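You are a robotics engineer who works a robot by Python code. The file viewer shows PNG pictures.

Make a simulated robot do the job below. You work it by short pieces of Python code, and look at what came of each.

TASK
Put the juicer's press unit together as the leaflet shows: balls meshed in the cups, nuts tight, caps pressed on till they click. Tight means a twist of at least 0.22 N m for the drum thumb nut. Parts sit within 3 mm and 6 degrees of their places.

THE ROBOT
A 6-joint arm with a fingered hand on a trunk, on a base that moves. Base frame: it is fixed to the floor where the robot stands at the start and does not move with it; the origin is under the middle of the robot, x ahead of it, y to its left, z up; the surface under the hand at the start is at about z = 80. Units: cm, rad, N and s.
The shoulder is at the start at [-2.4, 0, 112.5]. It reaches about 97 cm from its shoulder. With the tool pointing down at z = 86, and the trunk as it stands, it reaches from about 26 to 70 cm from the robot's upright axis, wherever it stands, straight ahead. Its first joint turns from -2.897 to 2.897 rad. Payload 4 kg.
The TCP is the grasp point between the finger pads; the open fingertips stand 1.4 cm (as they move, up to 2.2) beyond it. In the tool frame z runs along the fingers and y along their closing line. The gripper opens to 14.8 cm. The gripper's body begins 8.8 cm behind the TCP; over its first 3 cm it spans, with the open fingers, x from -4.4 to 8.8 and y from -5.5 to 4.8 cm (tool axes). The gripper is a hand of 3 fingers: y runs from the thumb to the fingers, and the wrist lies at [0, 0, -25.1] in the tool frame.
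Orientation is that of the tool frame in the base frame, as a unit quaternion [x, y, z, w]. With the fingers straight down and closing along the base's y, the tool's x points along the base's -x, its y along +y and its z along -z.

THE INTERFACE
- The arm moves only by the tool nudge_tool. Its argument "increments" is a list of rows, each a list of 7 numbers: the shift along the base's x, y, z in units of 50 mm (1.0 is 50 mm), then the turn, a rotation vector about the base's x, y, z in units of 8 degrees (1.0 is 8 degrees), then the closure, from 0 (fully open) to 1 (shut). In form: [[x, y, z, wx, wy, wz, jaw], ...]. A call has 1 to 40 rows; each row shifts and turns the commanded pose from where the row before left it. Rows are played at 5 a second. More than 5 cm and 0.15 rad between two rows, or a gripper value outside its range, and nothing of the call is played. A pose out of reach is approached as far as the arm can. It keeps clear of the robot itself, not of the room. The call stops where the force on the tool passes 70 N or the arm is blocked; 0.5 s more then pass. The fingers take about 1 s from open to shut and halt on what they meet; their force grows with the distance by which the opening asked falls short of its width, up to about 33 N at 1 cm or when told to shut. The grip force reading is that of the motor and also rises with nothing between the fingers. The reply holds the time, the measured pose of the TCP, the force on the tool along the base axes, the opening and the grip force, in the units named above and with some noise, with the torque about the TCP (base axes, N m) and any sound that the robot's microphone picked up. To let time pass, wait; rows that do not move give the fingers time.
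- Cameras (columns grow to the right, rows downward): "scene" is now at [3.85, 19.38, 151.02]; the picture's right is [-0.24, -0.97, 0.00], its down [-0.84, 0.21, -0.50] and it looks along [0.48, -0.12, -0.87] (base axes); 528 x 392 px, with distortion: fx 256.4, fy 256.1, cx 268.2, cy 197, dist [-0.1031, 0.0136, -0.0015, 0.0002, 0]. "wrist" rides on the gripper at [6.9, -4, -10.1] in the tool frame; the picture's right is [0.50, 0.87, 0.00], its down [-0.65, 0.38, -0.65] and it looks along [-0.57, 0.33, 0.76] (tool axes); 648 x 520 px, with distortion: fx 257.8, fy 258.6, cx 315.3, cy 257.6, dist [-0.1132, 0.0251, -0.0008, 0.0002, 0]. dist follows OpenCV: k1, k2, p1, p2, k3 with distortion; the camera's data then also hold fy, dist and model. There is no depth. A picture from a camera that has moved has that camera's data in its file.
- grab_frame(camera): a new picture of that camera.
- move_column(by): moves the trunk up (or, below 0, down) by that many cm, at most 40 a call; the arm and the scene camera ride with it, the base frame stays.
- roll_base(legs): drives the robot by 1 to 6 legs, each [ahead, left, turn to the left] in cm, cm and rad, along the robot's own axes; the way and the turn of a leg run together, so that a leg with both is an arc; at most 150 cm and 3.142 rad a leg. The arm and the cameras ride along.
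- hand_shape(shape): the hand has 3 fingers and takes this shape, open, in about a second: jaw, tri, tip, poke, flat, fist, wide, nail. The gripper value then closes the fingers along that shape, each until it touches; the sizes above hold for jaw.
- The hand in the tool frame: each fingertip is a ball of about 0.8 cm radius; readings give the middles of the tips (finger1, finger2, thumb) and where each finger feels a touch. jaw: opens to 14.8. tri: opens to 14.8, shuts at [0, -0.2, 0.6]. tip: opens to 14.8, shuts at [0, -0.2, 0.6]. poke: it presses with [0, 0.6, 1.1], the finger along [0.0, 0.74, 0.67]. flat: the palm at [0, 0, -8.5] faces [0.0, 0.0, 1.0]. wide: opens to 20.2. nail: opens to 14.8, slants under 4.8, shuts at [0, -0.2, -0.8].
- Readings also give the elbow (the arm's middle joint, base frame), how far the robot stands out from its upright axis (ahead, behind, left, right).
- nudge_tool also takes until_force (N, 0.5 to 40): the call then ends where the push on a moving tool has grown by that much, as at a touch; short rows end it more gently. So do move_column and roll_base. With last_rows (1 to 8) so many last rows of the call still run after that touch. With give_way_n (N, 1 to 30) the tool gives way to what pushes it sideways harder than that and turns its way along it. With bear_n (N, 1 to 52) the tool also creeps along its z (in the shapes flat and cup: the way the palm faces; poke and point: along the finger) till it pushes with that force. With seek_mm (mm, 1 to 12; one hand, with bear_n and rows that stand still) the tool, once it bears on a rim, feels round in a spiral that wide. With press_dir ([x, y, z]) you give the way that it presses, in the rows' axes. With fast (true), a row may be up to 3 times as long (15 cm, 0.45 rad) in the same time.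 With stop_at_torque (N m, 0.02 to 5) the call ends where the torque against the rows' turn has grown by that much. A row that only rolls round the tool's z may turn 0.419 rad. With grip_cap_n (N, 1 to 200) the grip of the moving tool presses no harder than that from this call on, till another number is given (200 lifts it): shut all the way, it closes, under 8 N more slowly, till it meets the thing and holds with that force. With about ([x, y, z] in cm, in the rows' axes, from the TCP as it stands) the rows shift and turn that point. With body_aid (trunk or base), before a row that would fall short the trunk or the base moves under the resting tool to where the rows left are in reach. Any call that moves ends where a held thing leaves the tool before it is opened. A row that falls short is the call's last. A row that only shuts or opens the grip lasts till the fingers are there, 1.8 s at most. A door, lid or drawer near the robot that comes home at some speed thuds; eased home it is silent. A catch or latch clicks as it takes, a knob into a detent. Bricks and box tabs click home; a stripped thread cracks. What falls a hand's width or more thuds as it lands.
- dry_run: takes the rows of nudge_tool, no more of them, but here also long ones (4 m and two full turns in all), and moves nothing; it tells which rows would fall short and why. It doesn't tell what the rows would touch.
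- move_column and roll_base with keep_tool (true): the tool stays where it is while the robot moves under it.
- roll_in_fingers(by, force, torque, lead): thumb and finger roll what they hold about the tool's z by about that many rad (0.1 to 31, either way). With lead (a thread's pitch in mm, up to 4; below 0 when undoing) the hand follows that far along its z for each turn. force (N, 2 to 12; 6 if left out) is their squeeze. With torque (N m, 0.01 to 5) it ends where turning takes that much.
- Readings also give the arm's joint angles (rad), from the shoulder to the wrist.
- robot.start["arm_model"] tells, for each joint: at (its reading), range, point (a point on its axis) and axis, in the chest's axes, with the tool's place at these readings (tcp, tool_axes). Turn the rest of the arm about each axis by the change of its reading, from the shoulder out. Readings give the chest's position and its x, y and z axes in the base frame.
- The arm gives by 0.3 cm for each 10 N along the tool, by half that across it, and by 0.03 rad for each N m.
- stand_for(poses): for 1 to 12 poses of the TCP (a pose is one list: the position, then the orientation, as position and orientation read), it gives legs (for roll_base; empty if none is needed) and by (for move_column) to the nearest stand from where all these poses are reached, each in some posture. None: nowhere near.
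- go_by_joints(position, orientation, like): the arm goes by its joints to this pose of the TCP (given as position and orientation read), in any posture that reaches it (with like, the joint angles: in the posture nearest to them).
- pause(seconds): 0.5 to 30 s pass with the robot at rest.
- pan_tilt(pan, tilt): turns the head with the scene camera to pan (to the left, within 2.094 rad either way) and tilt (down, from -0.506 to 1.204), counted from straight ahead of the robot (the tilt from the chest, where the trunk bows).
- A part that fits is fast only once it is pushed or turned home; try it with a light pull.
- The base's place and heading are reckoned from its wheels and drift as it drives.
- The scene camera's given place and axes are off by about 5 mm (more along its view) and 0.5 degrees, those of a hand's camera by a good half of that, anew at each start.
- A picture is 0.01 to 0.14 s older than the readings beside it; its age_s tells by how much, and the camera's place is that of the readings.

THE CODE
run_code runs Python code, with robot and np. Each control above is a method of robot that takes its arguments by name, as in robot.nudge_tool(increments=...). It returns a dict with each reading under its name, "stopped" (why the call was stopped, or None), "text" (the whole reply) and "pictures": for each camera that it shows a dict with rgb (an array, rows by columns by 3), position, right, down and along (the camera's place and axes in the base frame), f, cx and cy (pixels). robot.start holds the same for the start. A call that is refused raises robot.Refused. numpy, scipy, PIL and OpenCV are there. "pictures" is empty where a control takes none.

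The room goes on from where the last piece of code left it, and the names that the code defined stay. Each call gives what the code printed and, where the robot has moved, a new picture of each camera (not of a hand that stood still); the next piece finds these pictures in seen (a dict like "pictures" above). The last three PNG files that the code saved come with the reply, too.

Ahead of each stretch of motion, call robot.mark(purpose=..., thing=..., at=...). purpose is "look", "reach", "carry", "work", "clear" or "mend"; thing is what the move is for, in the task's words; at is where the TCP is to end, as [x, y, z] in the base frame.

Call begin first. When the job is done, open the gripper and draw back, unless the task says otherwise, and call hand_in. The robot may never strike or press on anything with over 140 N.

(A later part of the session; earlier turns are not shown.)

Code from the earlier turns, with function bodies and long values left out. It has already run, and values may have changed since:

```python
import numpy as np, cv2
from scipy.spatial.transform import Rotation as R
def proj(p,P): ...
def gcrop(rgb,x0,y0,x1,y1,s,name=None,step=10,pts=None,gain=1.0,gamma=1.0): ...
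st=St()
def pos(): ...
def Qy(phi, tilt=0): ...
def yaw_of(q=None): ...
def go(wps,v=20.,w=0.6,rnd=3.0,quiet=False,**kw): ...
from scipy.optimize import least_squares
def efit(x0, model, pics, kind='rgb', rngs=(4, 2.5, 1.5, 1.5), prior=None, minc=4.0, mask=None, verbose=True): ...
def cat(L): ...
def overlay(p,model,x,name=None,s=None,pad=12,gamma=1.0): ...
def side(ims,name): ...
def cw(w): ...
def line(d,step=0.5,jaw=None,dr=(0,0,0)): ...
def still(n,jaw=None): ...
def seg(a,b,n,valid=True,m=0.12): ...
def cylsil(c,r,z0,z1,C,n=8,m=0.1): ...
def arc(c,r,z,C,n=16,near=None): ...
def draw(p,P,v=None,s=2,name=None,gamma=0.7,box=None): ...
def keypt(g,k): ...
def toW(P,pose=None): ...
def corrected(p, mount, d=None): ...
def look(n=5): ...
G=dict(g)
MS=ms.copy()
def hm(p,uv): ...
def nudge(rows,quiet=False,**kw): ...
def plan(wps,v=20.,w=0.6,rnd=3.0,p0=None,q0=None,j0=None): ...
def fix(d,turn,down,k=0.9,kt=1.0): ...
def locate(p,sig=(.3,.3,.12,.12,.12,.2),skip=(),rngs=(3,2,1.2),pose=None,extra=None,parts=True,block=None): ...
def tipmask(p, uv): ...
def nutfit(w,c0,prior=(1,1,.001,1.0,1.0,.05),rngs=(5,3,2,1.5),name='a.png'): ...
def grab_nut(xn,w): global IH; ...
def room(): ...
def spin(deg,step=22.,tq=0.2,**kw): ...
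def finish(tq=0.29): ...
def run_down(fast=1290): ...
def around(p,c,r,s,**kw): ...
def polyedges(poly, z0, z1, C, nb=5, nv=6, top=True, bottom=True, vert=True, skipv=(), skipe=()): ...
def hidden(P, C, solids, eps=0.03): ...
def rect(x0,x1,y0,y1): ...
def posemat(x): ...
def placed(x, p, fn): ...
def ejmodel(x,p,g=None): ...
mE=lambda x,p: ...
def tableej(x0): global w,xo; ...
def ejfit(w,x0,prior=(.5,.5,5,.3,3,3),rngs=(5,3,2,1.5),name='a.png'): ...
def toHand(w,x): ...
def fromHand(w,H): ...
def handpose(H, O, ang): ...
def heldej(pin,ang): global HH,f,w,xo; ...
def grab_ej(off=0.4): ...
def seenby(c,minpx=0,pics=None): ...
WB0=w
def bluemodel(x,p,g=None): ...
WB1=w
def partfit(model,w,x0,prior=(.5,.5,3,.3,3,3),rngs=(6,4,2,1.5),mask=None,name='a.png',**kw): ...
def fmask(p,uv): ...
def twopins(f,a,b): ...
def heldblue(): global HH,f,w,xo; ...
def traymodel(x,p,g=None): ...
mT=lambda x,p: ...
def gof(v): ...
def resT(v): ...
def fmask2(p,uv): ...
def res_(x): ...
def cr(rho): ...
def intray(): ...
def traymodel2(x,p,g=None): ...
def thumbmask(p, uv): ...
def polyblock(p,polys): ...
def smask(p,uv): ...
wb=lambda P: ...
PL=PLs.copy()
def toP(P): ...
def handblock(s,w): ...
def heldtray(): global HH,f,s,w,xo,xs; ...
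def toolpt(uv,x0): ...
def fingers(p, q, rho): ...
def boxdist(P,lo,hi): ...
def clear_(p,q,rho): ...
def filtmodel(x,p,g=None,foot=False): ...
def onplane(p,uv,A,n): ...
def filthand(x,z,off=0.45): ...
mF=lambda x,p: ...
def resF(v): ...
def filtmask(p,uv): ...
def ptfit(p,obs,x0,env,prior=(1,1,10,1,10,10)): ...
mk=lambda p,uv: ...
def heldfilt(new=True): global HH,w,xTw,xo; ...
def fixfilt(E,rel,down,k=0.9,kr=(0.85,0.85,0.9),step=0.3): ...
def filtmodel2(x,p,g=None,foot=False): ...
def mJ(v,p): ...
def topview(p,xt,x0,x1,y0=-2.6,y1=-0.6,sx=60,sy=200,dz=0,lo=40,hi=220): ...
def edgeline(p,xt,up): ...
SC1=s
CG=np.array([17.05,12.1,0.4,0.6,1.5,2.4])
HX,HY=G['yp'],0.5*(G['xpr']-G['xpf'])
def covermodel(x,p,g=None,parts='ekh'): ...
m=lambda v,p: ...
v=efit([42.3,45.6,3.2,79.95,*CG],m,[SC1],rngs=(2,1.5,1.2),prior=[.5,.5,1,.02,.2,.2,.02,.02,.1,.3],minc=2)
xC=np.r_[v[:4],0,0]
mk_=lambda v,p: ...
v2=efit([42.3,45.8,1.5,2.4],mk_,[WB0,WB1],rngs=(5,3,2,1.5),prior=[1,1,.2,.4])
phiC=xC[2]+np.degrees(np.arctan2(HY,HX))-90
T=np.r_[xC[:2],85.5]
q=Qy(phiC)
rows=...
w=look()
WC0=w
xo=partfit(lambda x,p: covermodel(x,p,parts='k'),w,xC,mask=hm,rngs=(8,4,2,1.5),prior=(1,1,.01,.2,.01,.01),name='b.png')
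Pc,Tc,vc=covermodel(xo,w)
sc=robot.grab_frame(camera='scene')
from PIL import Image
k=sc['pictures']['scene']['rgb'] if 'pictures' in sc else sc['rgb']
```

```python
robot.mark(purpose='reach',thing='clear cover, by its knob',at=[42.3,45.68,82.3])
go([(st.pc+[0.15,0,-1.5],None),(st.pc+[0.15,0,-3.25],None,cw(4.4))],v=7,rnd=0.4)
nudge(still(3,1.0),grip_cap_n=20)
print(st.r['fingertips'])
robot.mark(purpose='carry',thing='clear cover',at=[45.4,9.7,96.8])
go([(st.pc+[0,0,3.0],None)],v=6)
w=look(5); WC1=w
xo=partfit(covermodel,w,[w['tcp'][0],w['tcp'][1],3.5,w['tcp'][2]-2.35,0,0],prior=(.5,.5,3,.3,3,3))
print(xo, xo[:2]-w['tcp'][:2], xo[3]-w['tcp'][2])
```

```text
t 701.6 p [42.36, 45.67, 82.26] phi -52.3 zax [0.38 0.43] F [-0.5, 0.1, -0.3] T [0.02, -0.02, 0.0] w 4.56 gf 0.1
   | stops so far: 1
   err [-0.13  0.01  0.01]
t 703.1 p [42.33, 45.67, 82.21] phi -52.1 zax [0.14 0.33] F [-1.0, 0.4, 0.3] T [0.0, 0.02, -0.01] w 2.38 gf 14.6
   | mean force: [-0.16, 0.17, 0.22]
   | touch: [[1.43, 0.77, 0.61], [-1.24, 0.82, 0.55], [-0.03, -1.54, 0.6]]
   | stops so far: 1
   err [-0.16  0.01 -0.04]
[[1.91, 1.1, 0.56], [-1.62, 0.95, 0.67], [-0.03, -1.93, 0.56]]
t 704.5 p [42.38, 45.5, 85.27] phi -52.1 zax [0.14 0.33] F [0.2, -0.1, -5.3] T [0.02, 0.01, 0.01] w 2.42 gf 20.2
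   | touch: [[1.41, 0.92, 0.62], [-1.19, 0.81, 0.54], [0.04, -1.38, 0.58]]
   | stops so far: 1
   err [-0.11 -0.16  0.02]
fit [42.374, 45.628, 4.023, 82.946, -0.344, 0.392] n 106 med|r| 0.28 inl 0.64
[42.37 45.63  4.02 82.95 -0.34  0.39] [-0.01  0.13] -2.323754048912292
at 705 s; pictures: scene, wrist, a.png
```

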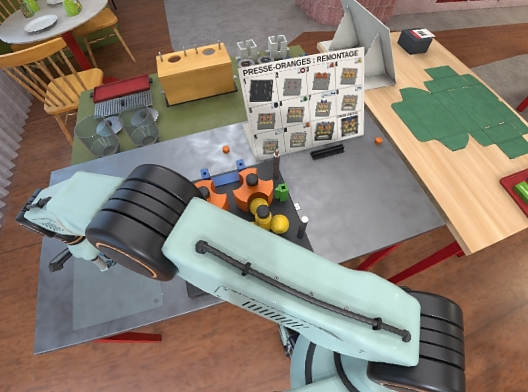

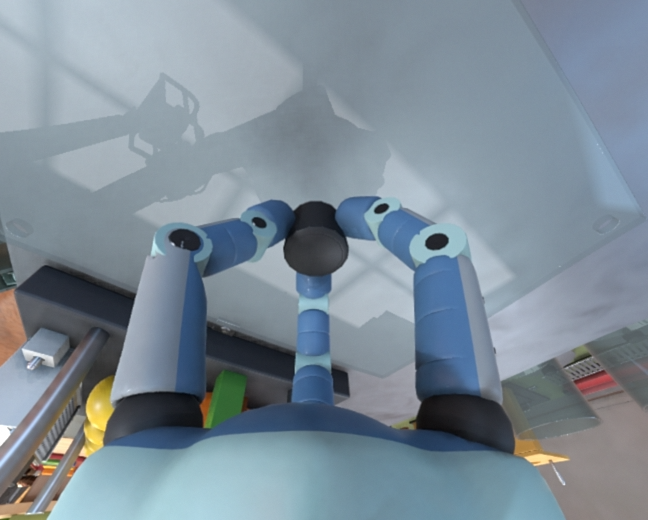

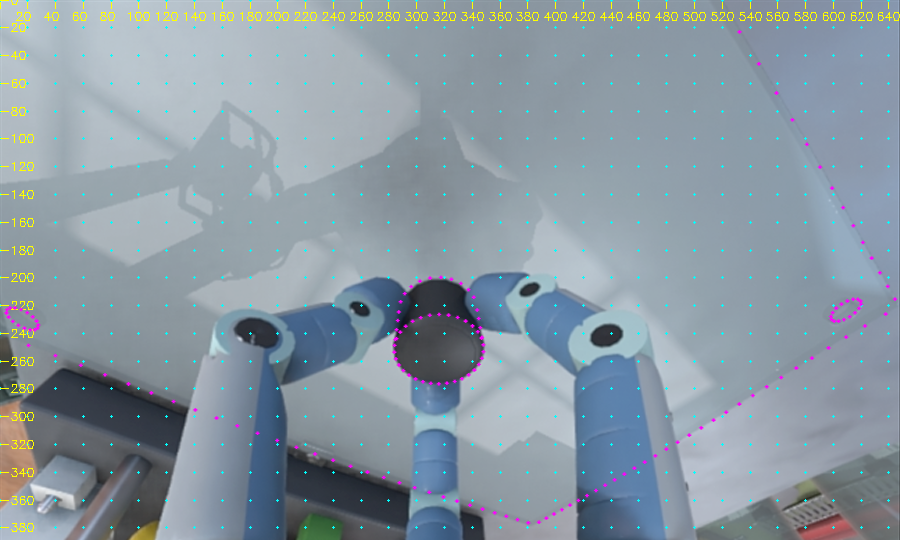

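```python
HH=toHand(w,xo)
def holes_view(w,x,extra=None,name='a.png',r=30,s=8):
    ims=[]
    M,O=posemat(x)
    for sg in (-1,1):
        c=O+M@np.array([sg*HX,sg*HY,0.2]); uv=proj(w,c[None])[0]
        u0,v0=int(round(np.clip(uv[0]-r,0,648-2*r))),int(round(uv[1]-r))
        im=w['rgb'][v0:v0+2*r,u0:u0+2*r].astype(float)
        lo,hi=np.percentile(im,[0.5,99.5]); im=np.clip((im-lo)/(hi-lo+1e-6),0,1)*255
        im=cv2.resize(im.astype(np.uint8),None,fx=s,fy=s,interpolation=cv2.INTER_CUBIC)
        im2=im.copy()
        for z,col in ((0,(255,0,255)),(0.4,(0,255,0))):
            a=np.linspace(0,2*np.pi,20,endpoint=False)
            P=O+(M@np.c_[sg*HX+0.6*np.cos(a),sg*HY+0.6*np.sin(a),0*a+z].T).T
            for q in proj(w,P): cv2.circle(im2,(int((q[0]-u0+0.5)*s),int((q[1]-v0+0.5)*s)),2,col,-1)
        if extra is not None:
            for q in proj(w,extra): cv2.circle(im2,(int((q[0]-u0+0.5)*s),int((q[1]-v0+0.5)*s)),2,(255,255,0),-1)
        ims.append((uv[0],np.vstack([im,im2])))
        print(sg,uv,u0,v0)
    ims.sort(key=lambda a:a[0])
    Image.fromarray(np.hstack([i[1] for i in ims])).save(name)
holes_view(w,xo)
Oc=toW([-0.595,0,0]); print(Oc, keypt(G,'pstud_RR'), toW(keypt(G,'pstud_RR')), toW(keypt(G,'pstud_FL')))
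A,B=toW(keypt(G,'pstud_RR')), toW(keypt(G,'pstud_FL'))
print(np.degrees(np.arctan2(*(A-B)[1::-1])), np.linalg.norm(A-B), 2*np.hypot(HX,HY), np.degrees(np.arctan2(HY,HX)))
```

```text
-1 [ 16.04 229.37] 0 199
1 [608.49 223.18] 578 193
[45.41  9.68  0.  ] [np.float64(9.903809902166733), np.float64(-15.489362258475245), np.float64(96.00456747580695)] [56.97 -5.03 96.  ] [33.85 24.39 96.  ]
-51.835044519534385 37.42421207266254 37.42421207266254 34.12942952391171
at 705 s; pictures: a.png
```

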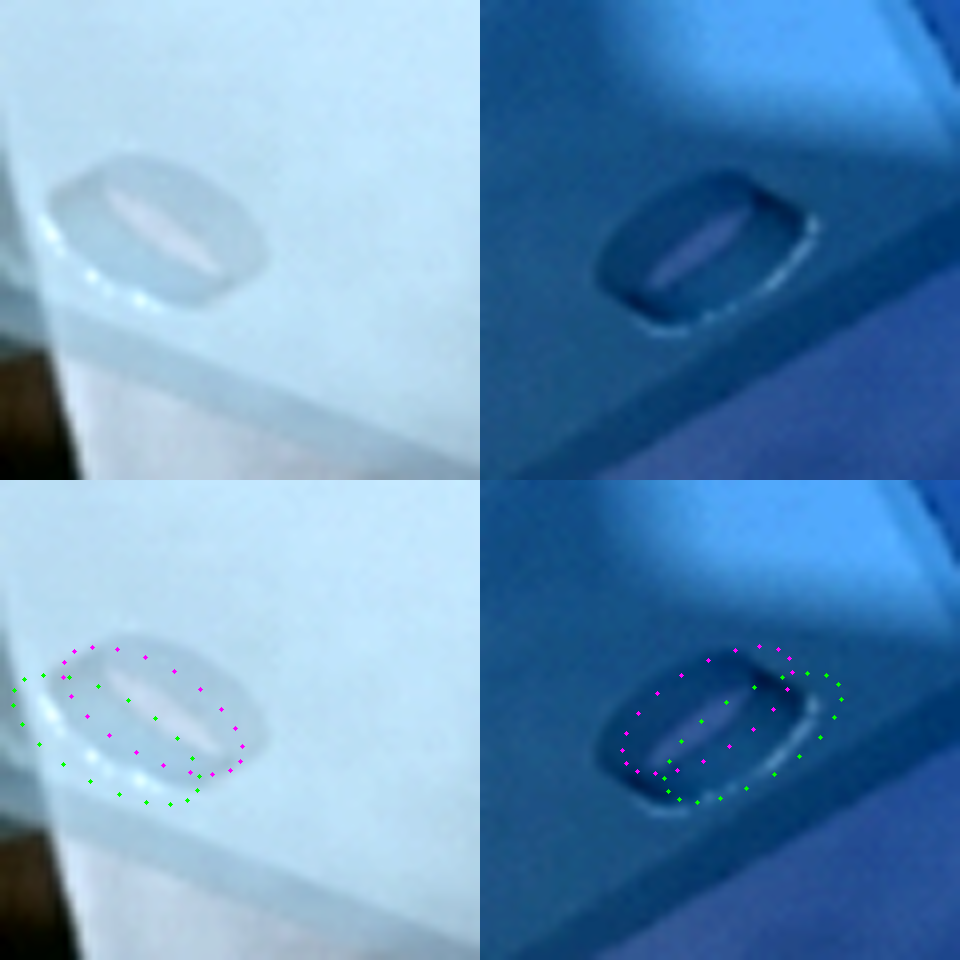

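```python
Hlev=(toHand(w,[xo[0],xo[1],xo[2],xo[3],0,0]))
T,q=handpose(Hlev,[Oc[0],Oc[1],97.0],PL[2]+90)
q=Qy(yaw_of(q)); print(T,yaw_of(q), yaw_of(st.qc))
ph0=yaw_of(st.qc); ph1=yaw_of(q)
wps=[(np.r_[st.pc[:2],96.0],Qy(ph0+6)),([42.9,42,100.6],Qy(ph0+18)),([T[0],T[1]+3,100.8],Qy(ph1-3)),(T,q)]
rows=plan(wps,v=16,w=0.6,rnd=3.0); print(len(rows))
p_=st.pc.copy(); q_=st.qc
for r_ in rows:
    p_=p_+np.array(r_[:3])*5; q_=R.from_rotvec(np.array(r_[3:6])*np.radians(8))*q_
    O=p_+q_.apply(HH[1]); Rm=q_*HH[0]
    ds=[]
    for k in ['pstud_FL','post_RL','pstud_RR','post_FR']:
        L=Rm.inv().apply(toW(keypt(G,k))-O); ds.append((round(float(np.hypot(max(abs(L[0])-17.09,0),max(abs(L[1])-11.97,0))),1),round(float(-L[2]),1)))
    print(p_.round(1),round(yaw_of(q_)),ds)
print(robot.dry_run(increments=rows)['text'][:400])
```

```text
[45.54  9.69 99.32] 37.87760076111408 -52.375752943499506
19
[42.5 45.7 85.9] -52 [(8.9, -12.1), (8.9, -10.6), (39.9, -12.0), (39.8, -10.1)]
[42.5 45.7 87.8] -51 [(8.7, -10.2), (9.1, -8.8), (40.1, -10.1), (39.6, -8.2)]
[42.5 45.7 90.8] -49 [(8.3, -7.2), (9.3, -5.8), (40.3, -7.1), (39.2, -5.2)]
[42.5 45.6 93.9] -48 [(7.9, -4.1), (9.5, -2.6), (40.4, -3.9), (38.7, -2.0)]
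[42.6 44.8 96.8] -44 [(6.3, -1.2), (9.2, 0.3), (39.9, -1.0), (36.9, 0.9)]
[42.8 43.  99.2] -38 [(2.9, 1.2), (8.1, 2.7), (38.1, 1.4), (33.3, 3.3)]
[ 43.   40.5 100.5] -31 [(0.0, 2.4), (6.4, 4.0), (35.3, 2.7), (29.2, 4.5)]
[ 43.3  37.7 100.6] -24 [(0.0, 2.5), (4.2, 4.1), (31.6, 2.9), (25.1, 4.7)]
[ 43.5  34.8 100.6] -17 [(0.0, 2.5), (2.1, 4.1), (27.6, 2.9), (21.4, 4.6)]
[ 43.8  32.  100.7] -11 [(0.0, 2.4), (0.2, 4.1), (23.4, 2.9), (18.4, 4.6)]
[ 44.1  29.1 100.7] -4 [(0.0, 2.4), (0.0, 4.1), (19.3, 2.9), (16.3, 4.5)]
[ 44.3  26.2 100.7] 3 [(0.0, 2.4), (0.0, 4.1), (15.3, 2.9), (15.2, 4.5)]
[ 44.6  23.3 100.7] 10 [(0.0, 2.3), (0.0, 4.1), (11.6, 2.9), (13.6, 4.4)]
[ 44.8  20.4 100.7] 17 [(0.0, 2.3), (0.0, 4.1), (8.1, 2.8), (11.2, 4.4)]
[ 45.1  17.5 100.8] 23 [(0.3, 2.3), (0.0, 4.1), (4.9, 2.8), (8.2, 4.3)]
[ 45.4  14.7 100.8] 30 [(0.0, 2.2), (0.0, 4.1), (2.0, 2.8), (4.6, 4.2)]
[ 45.5  11.9 100.3] 36 [(0.0, 1.7), (0.0, 3.6), (0.2, 2.3), (1.0, 3.7)]
[45.5 10.2 99.6] 37 [(0.0, 1.0), (0.0, 2.9), (0.0, 1.6), (0.0, 3.0)]
[45.5  9.7 99.3] 38 [(0.0, 0.7), (0.0, 2.6), (0.0, 1.3), (0.0, 2.7)]
every row is in reach
fingertips at the last pose, as now bent (base frame): [[43.4, 10.5, 98.7], [47.0, 10.9, 98.7], [45.7, 7.8, 98.6]]
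at 705 s; pictures: scene, wrist
```

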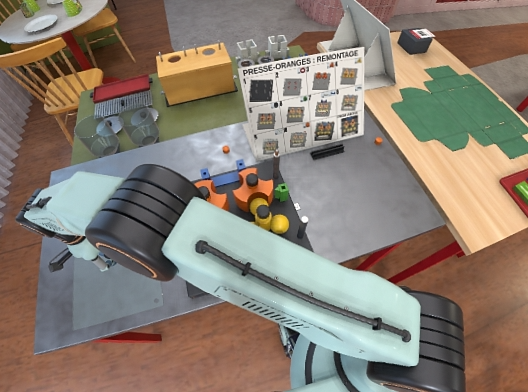

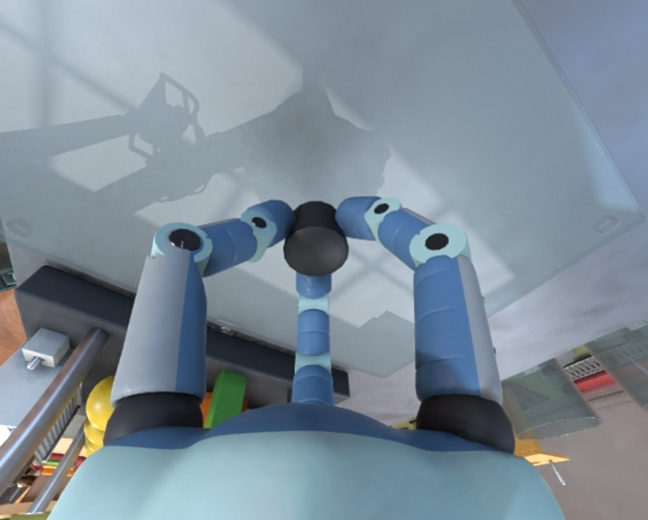

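```python
T[2]=99.55
wps=[(np.r_[st.pc[:2],96.5],Qy(ph0+6)),([42.9,42,101.2],Qy(ph0+18)),([T[0],T[1]+3,101.2],Qy(ph1-3)),(T,q)]
go(wps,v=15,w=0.55,rnd=3.0)
w=look(5); WC2=w
x0=fromHand(w,HH); print(x0)
xo=partfit(covermodel,w,x0,prior=(.2,.2,2,.2,2,2),rngs=(4,3,2,1.5))
print(xo)
```

```text
t 709.0 p [45.48, 9.5, 99.54] phi 37.9 zax [-0.39  0.66] F [-0.3, -0.2, -5.1] T [-0.03, 0.0, 0.03] w 2.42 gf 20.0
   | touch: [[1.49, 0.75, 0.57], [-1.24, 0.76, 0.5], [0.11, -1.37, 0.62]]
   | stops so far: 1
   err [-0.06 -0.19 -0.01]
[45.35  9.51 94.06 97.22  0.13 -0.29]
fit [45.295, 9.439, 94.134, 97.332, 0.254, -1.577] n 91 med|r| 0.39 inl 0.66
[45.29  9.44 94.13 97.33  0.25 -1.58]
at 709 s; pictures: scene, wrist, a.png
```

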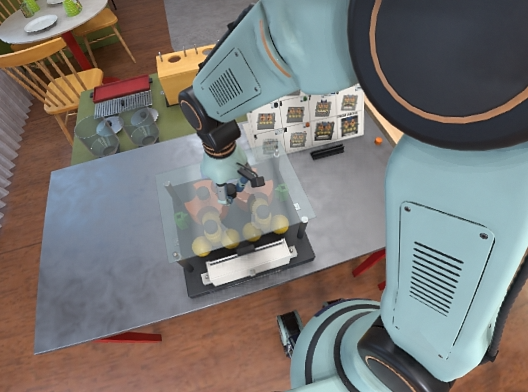

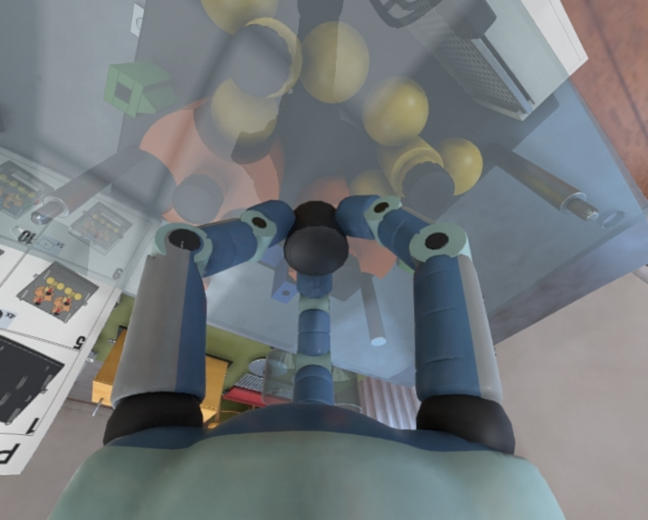

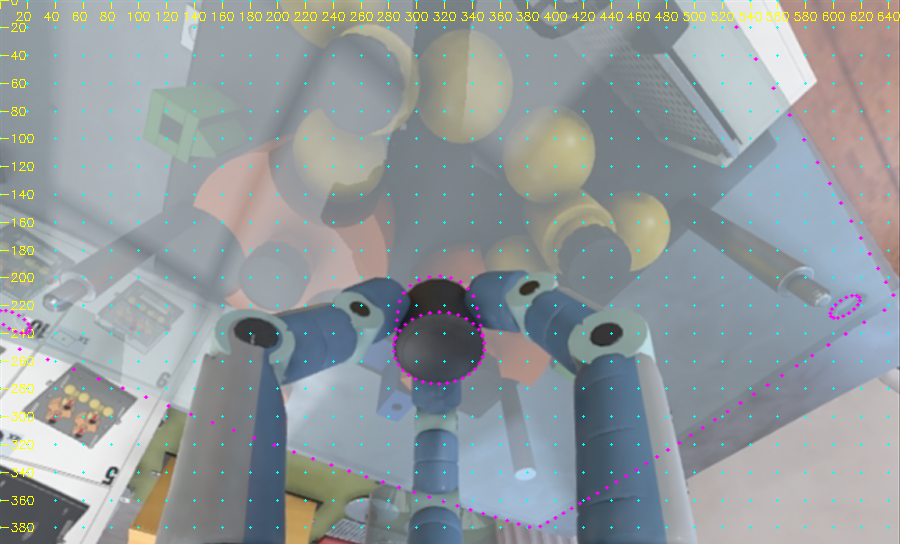

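```python
w=look(10); WC2=w
def enh(im):
    im=im.astype(float); lo,hi=np.percentile(im,[0.5,99.5]); return (np.clip((im-lo)/(hi-lo),0,1)*255).astype(np.uint8)
def ecrop(rgb,x0,y0,x1,y1,s,pts=None,step=10):
    r=rgb.astype(float).copy(); sub=r[max(y0,0):y1,max(x0,0):x1]; lo,hi=np.percentile(sub,[0.5,99.5]); r=(np.clip((r-lo)/(hi-lo),0,1)*255).astype(np.uint8)
    return gcrop(r,x0,y0,x1,y1,s,step=step,pts=pts)
side([ecrop(w['rgb'],0,185,80,275,7),ecrop(w['rgb'],568,175,648,265,7)],'a.png')
side([ecrop(WC1['rgb'],0,185,80,275,7),ecrop(WC1['rgb'],568,175,648,265,7)],'b.png')
side([ecrop(w['rgb'],330,180,648,400,2,step=20),ecrop(WC1['rgb'],330,180,648,400,2,step=20)],'c.png')
```

```text
at 709 s; pictures: a.png, b.png, c.png
```

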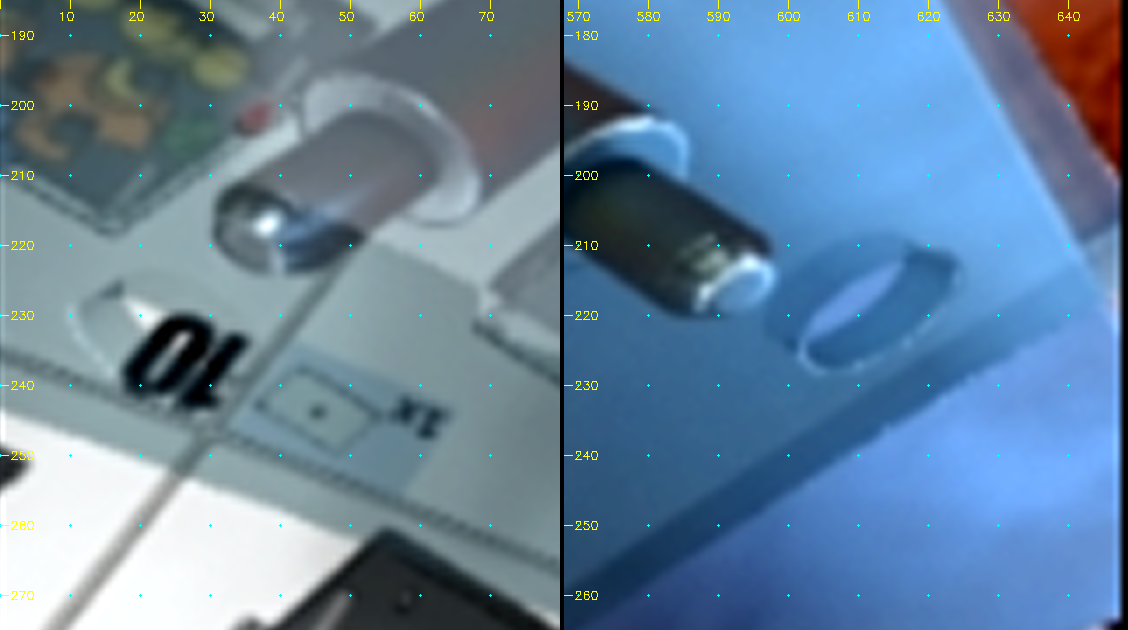

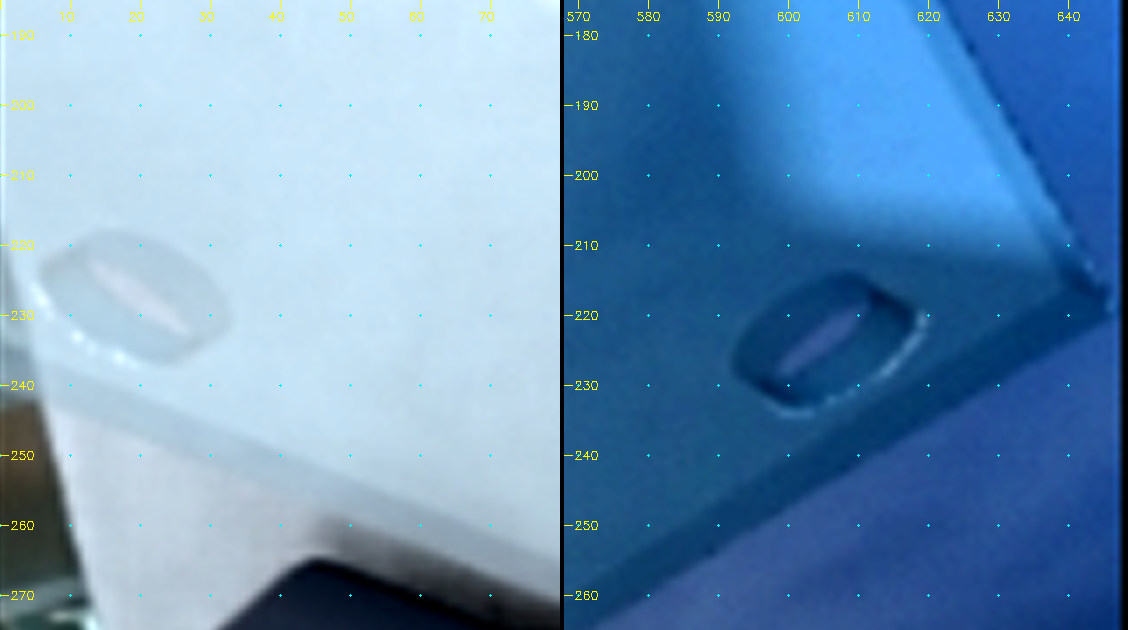

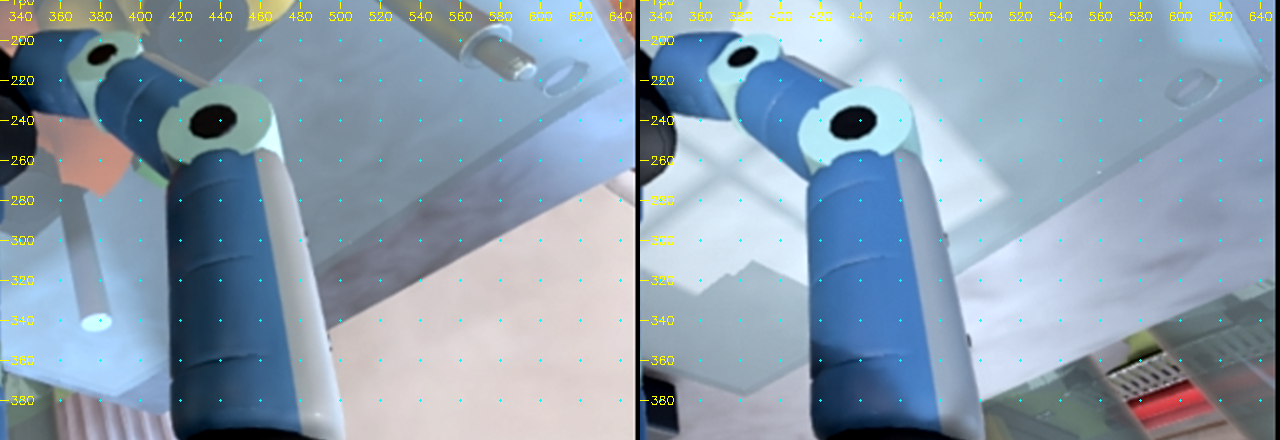

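```python
f=locate(w)
mid,ang=twopins(f,'pstud_RR','pstud_FL'); print(mid,ang,locate.th)
def ring(c,r,n=20):
    a=np.linspace(0,2*np.pi,n,endpoint=False); return np.asarray(c)+np.c_[r*np.cos(a),r*np.sin(a),0*a]
E=[]
for k in ('RR','FL'):
    E+=[ring(f(keypt(G,'pstud_'+k)),0.3,12),ring(f(keypt(G,'post_'+k)),0.88)]
E+=[ring(f(keypt(G,'post_RL')),0.88)]
E=np.vstack(E); uv=proj(w,E)
side([ecrop(w['rgb'],0,185,80,245,7,uv),ecrop(w['rgb'],555,175,635,235,7,uv)],'a.png')
draw(w,locate.P[locate.v],'b.png') if False else gcrop(w['rgb'],0,0,648,400,1.6,'b.png',step=40,pts=proj(w,locate.P[locate.v]))
holes_view(WC0,[42.305,45.679,3.495,79.846,0,0],name='c.png')
```

```text
rigid [-0.    0.03 -0.    0.07 -0.07 -0.1 ] sd [0.01 0.02 0.01 0.05 0.06 0.03] n 375 med 0.40 inl 0.65
[45.41  9.72 96.  ] -51.938966658274936 3.9315948308079705
-1 [ 59.26 203.33] 29 173
1 [569.14 203.46] 539 173
at 709 s; pictures: a.png, b.png, c.png
```

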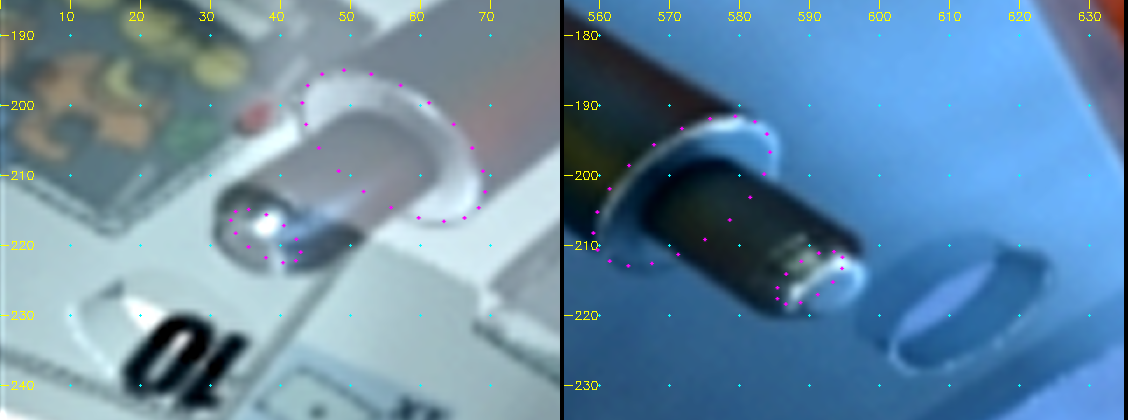

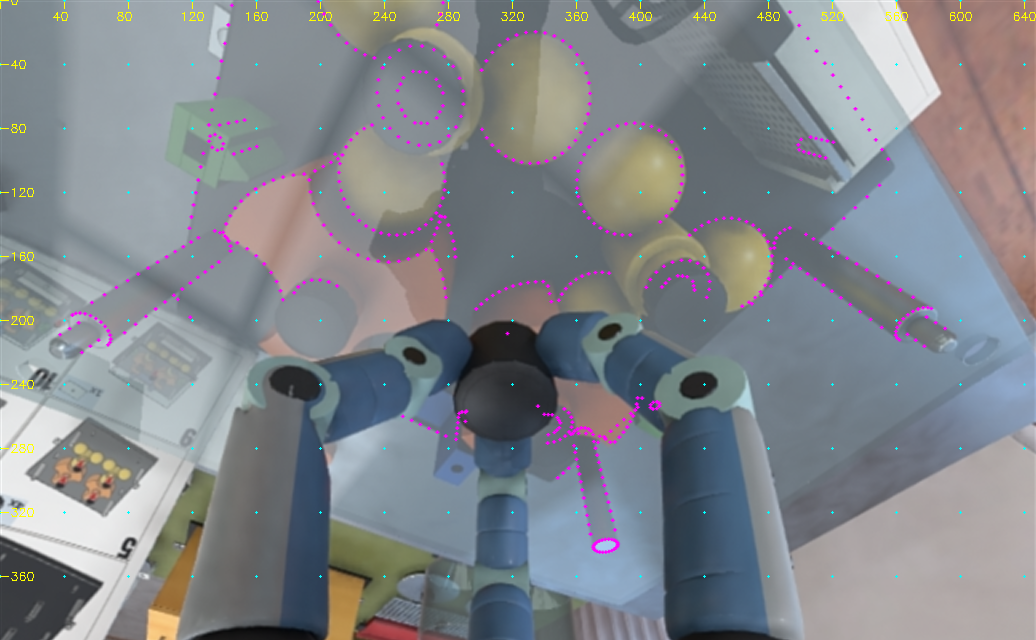

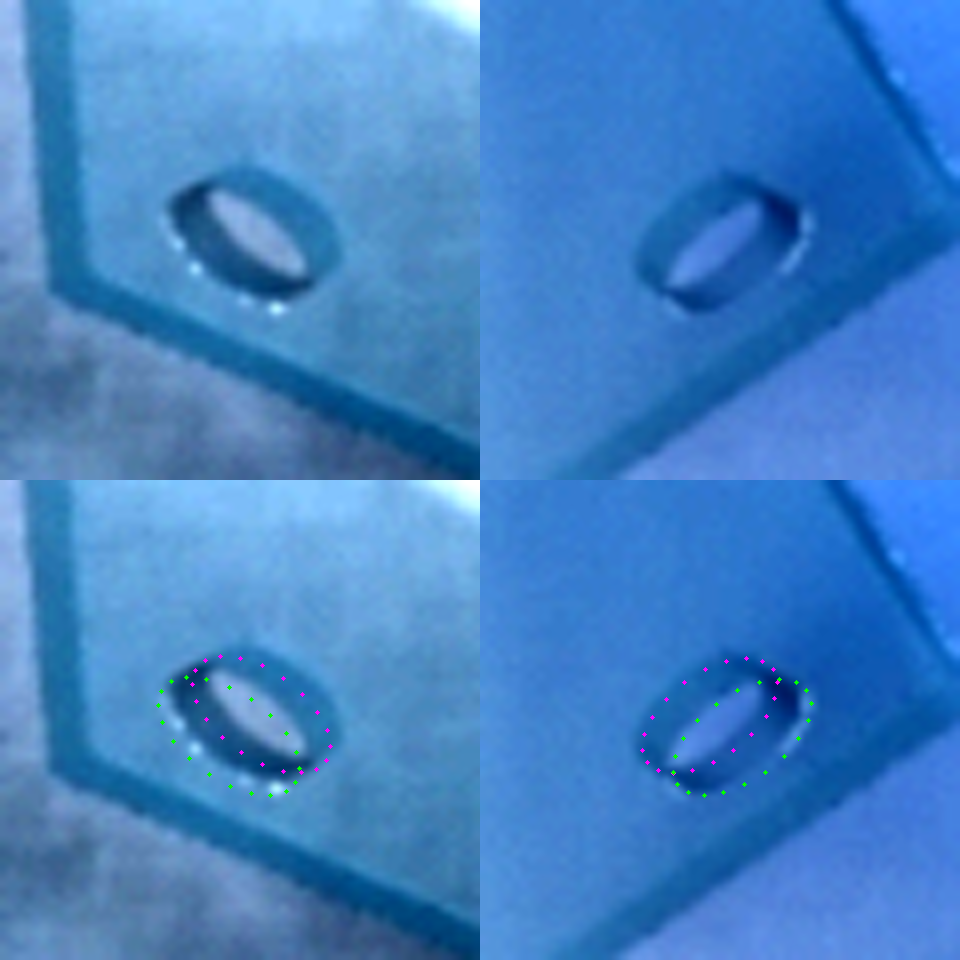

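```python
def cover2(x,p,g=None):
    a,b,t,rh,rk,hk=CG if g is None else g
    def fn(C):
        L=[]
        Q=rect(-a,a,-b,b)
        for i in range(4):
            A,B=np.array(Q[i]),np.array(Q[(i+1)%4])
            for z in (0,t): L.append(seg([*A,z],[*B,z],50,m=0.01))
        for s in (1,-1):
            for z in (0,t): L.append(arc([s*HX,s*HY],rh,z,C,20))
        L+=[arc([0,0],rk,t,C,24,0.1),arc([0,0],rk,t+hk,C,48)]+cylsil([0,0],rk,t,t+hk,C,6,0.15)
        return cat(L)
    return placed(x,p,fn)
def handm(p,uv):
    u,v=uv.T
    ok=tipmask(p,uv)&(u>2)&(u<646)&(v>2)
    ok&=~((u>140)&(u<212)&(v>218))&~((u>408)&(u<500)&(v>218))&~((u>292)&(u<336)&(v>277))&(v<392)
    return ok
def holeinit(p,x0,uvs):
    def res(x):
        M,O=posemat(x); P=np.array([O+M@[sg*HX,sg*HY,0.2] for sg in (-1,1)])
        return np.r_[(proj(p,P)-uvs).ravel()/0.5,(np.array(x)-x0)/[.05,.05,3,.15,1.5,1.5]]
    return least_squares(res,x0).x
x0c=[42.305,45.679,3.495,79.846,0,0]
xa=efit(x0c,cover2,[WC0],rngs=(2,1.5,1.2),prior=(.2,.2,2,.2,2,2),mask=handm,minc=2.)
xb0=holeinit(WC1,fromHand(WC1,HH),np.array([[19.1,227.5],[605.9,224.2]])); print(xb0)
xb=efit(xb0,cover2,[WC1],rngs=(2,1.5,1.2),prior=(.2,.2,2,.2,2,2),mask=handm,minc=2.)
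xc0=holeinit(w,fromHand(w,toHand(WC1,xb)),np.array([[23.5,232.7],[610.6,218.4]])); print(xc0)
xc=efit(xc0,cover2,[w],rngs=(2,1.5,1.2),prior=(.2,.2,2,.2,2,2),mask=handm,minc=2.)
print(xb-np.r_[WC1['tcp'][:2],0,WC1['tcp'][2],0,0], xc-np.r_[w['tcp'][:2],0,w['tcp'][2],0,0], w['tcp'])
P_=cover2(xc,w); gcrop(w['rgb'],0,0,648,400,1.6,'b.png',step=40,pts=proj(w,P_[0][P_[2]]))
holes_view(w,xc,name='a.png')
```

```text
fit [42.304, 45.692, 3.564, 79.85, -0.144, -0.159] n 304 med|r| 0.35 inl 0.66
[42.41 45.58  3.83 82.8  -0.08  0.34]
fit [42.412, 45.545, 3.85, 82.862, -0.701, 0.183] n 250 med|r| 0.35 inl 0.75
[45.41  9.53 95.14 97.07  0.62 -0.56]
fit [45.417, 9.553, 95.211, 97.116, 0.552, -0.867] n 245 med|r| 0.42 inl 0.64
[ 0.03  0.04  3.85 -2.41 -0.7   0.18] [-0.06  0.05 95.21 -2.42  0.55 -0.87] [45.48  9.5  99.54]
-1 [ 22.5  234.45] 0 204
1 [610.18 218.15] 580 188
at 709 s; pictures: b.png, a.png
```

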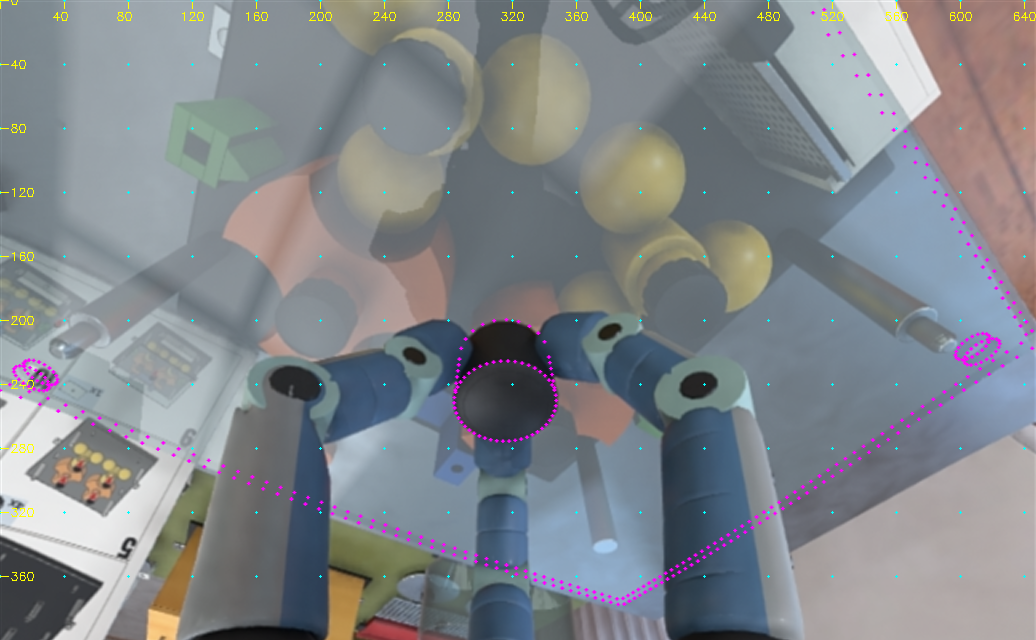

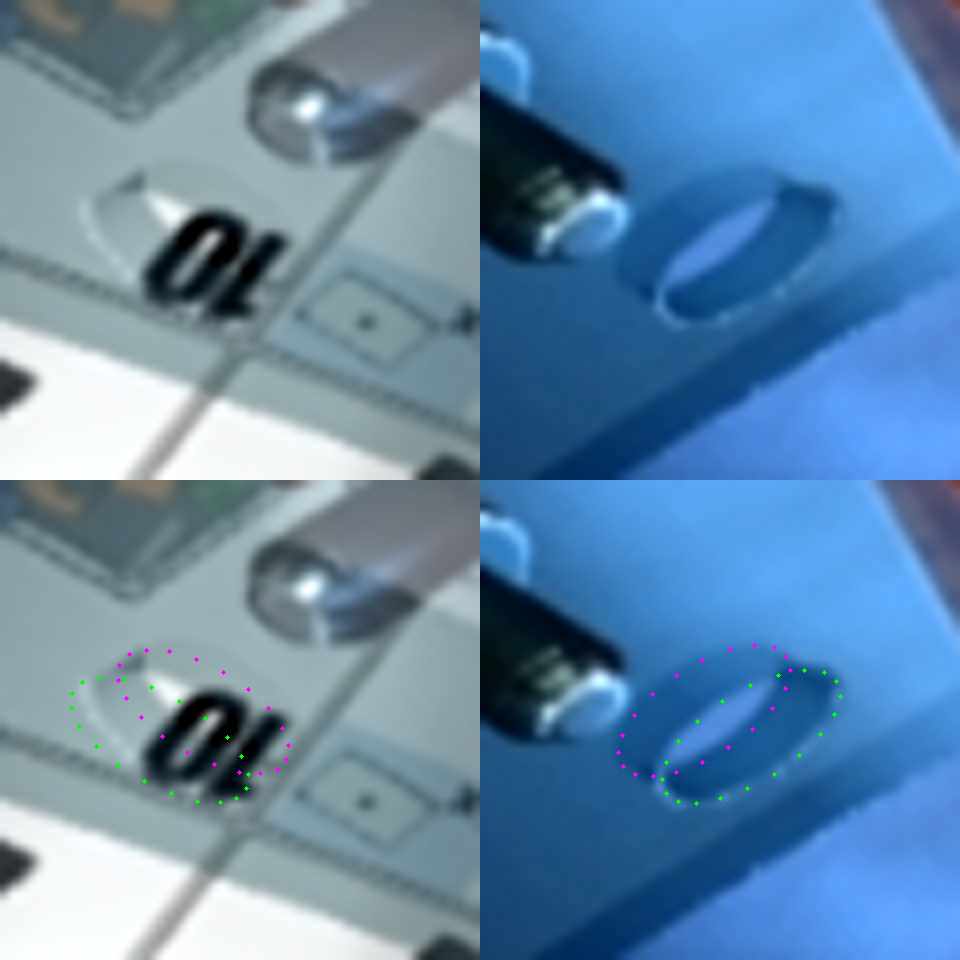

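```python
xo=xc.copy(); xo[2]=95.12
d=mid[:2]-xo[:2]; turn=(ang+180-np.degrees(np.arctan2(HY,HX)))-xo[2]; print(d,turn)
HH=toHand(w,xo)
nudge(fix(d,turn,0.65,k=1.0,kt=0.8))
def covermeas():
    global w,xo,f,mid,ang,d,turn,HH
    w=look(10); x0=fromHand(w,HH)
    xo=efit(x0,cover2,[w],rngs=(3,2,1.5,1.2),prior=(.15,.15,2,.15,2,2),mask=handm,minc=2.)
    f=locate(w); mid,ang=twopins(f,'pstud_RR','pstud_FL')
    d=mid[:2]-xo[:2]; turn=(ang+180-np.degrees(np.arctan2(HY,HX)))-xo[2]; print('pred',x0,'d',d,'turn',turn,'h',xo[3]-mid[2])
    E=np.vstack([ring(f(keypt(G,'post_'+k)),0.88) for k in('RR','FL')]+[ring(f(keypt(G,'pstud_'+k)),0.3,10) for k in('RR','FL')])
    holes_view(w,xo,E)
covermeas(); WC3=w
```

```text
[-0.01  0.17] -1.1883961821866365
t 709.7 p [45.57, 9.64, 98.82] phi 36.5 zax [-0.79 -0.27] F [-0.1, -0.1, -5.8] T [0.01, -0.02, -0.01] w 2.42 gf 20.1
   | touch: [[1.49, 0.82, 0.58], [-1.26, 0.78, 0.47], [0.1, -1.45, 0.52]]
   | stops so far: 1
   err [ 0.01 -0.23 -0.08]
fit [45.491, 9.664, 93.878, 96.401, -0.533, -0.563] n 238 med|r| 0.32 inl 0.72
rigid [ 0.12 -0.04  0.1   0.09 -0.24 -0.28] sd [0.01 0.02 0.01 0.05 0.06 0.03] n 374 med 0.42 inl 0.62
pred [45.49  9.65 93.76 96.4  -0.41 -0.47] d [ 0.05 -0.01] turn -0.12530202769451648 h 0.30122112166259285
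-1 [ 22.03 235.13] 0 205
1 [609.67 217.74] 580 188
at 710 s; pictures: scene, wrist, a.png
```

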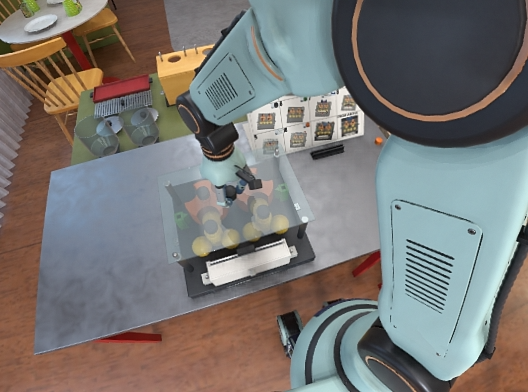

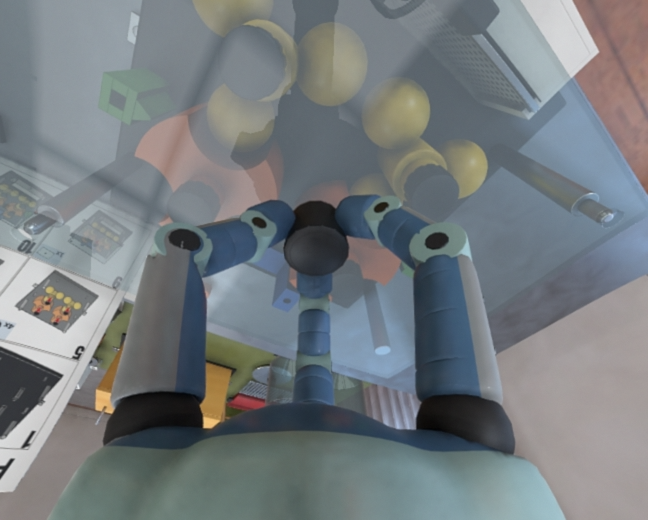

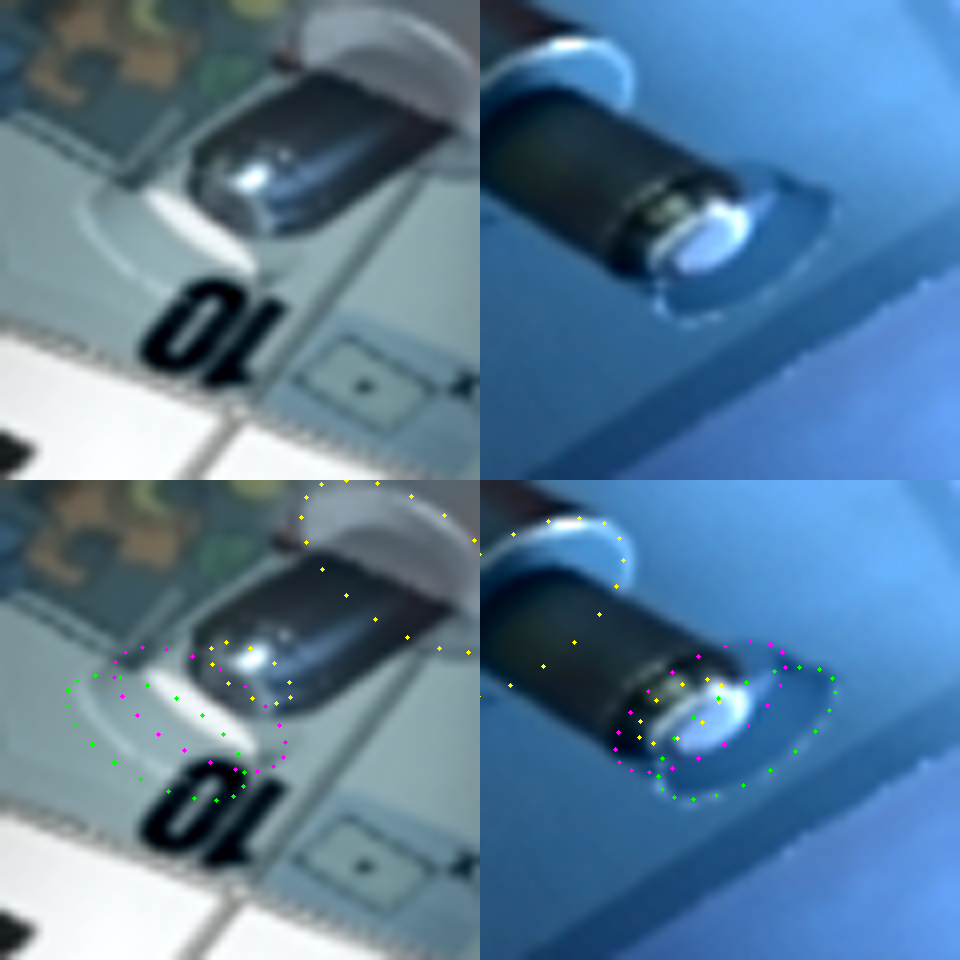

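```python
rows=line([0.04,0,-0.8],0.25,dr=(0.3,0.3,0))+line([0.03,0,-1.7],0.35)
nudge(rows,until_force=7)
covermeas(); WC4=w
```

```text
t 712.1 p [45.46, 9.72, 97.02] phi 36.7 zax [-1.37 -0.08] F [0.2, -0.1, -2.8] T [0.02, 0.03, 0.05] w 2.42 gf 20.1
   | touch: [[1.5, 0.81, 0.72], [-1.23, 0.8, 0.48], [0.09, -1.42, 0.65]]
   | stops so far: 1
   | stopped in row 9: the force on the tool changed by as much as was asked; the commanded pose now lies on the row's line, as far along as the tool got
   err [-0.16 -0.15 -0.  ]
fit [45.371, 9.761, 93.894, 94.608, -0.052, -0.183] n 233 med|r| 0.29 inl 0.72
rigid [ 0.    0.01  0.03  0.11 -0.06 -0.01] sd [0.01 0.01 0.01 0.05 0.06 0.02] n 348 med 0.40 inl 0.63
pred [45.36  9.74 93.87 94.6  -0.22  0.12] d [ 0.04 -0.07] turn 0.12970339830417288 h -1.4311811868835065
-1 [ 22.16 234.7 ] 0 205
1 [609.64 218.7 ] 580 189
at 712 s; pictures: scene, wrist, a.png
```

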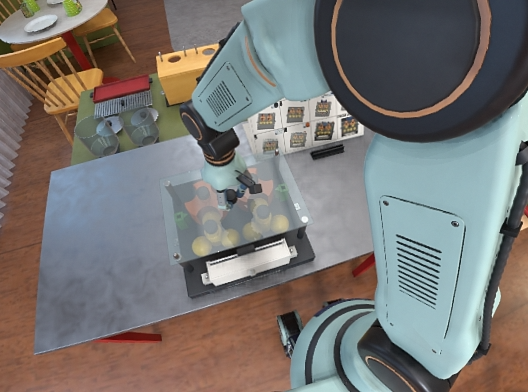

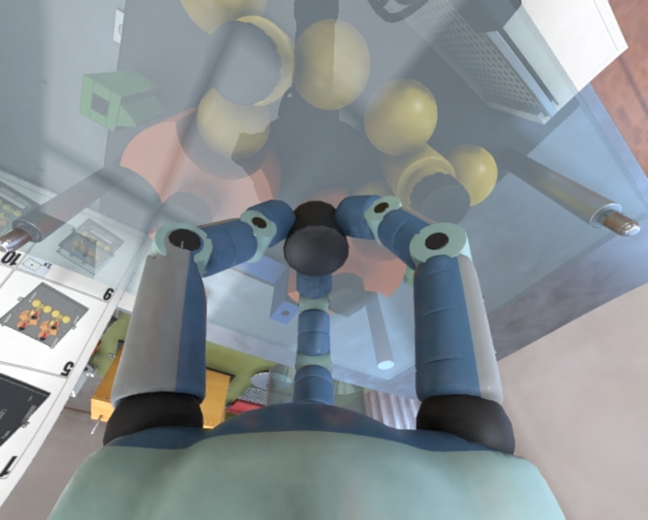

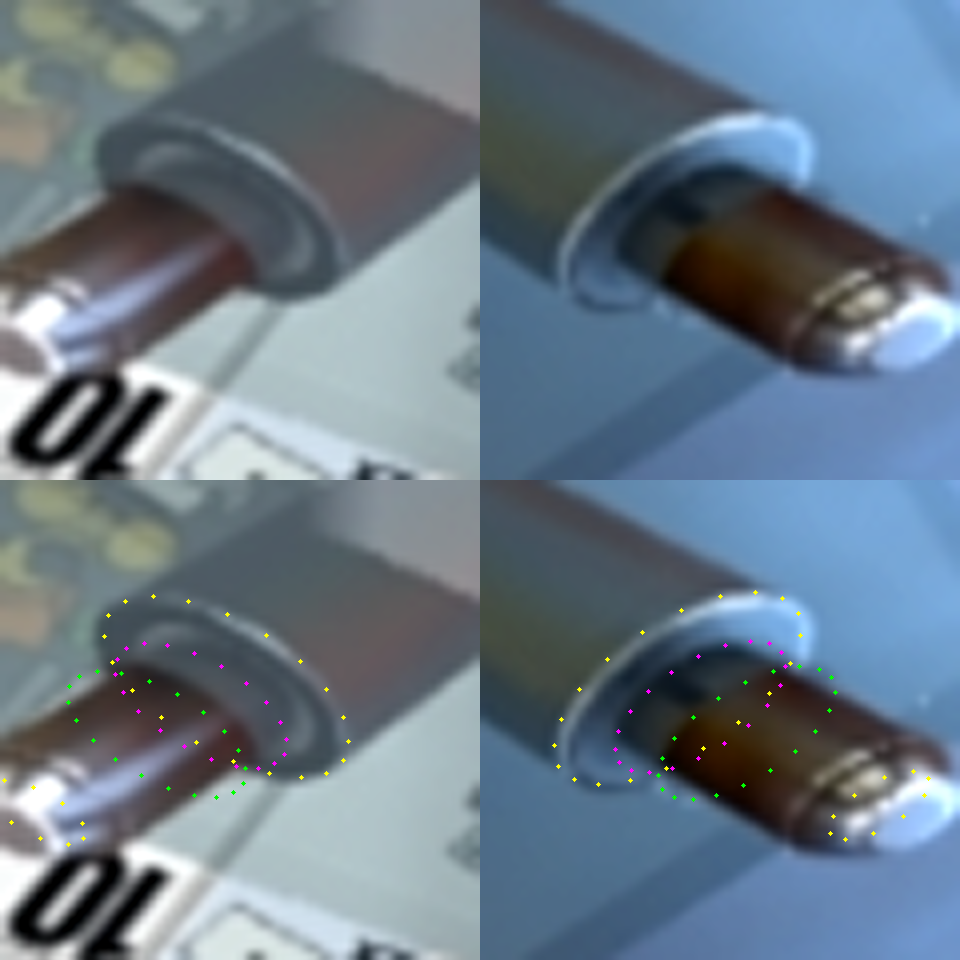

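```python
ps=sc['pictures']['scene'] if 'pictures' in sc else sc
print(ps.keys())
ps=corrected(dict(ps),MS)
side([gcrop(ps['rgb'],200,125,280,175,8),gcrop(ps['rgb'],350,120,400,170,8)],'a.png')
```

```text
dict_keys(['position', 'right', 'down', 'along', 'f', 'cx', 'cy', 'fy', 'dist', 'model', 'age_s', 'rgb'])
at 712 s; pictures: a.png
```

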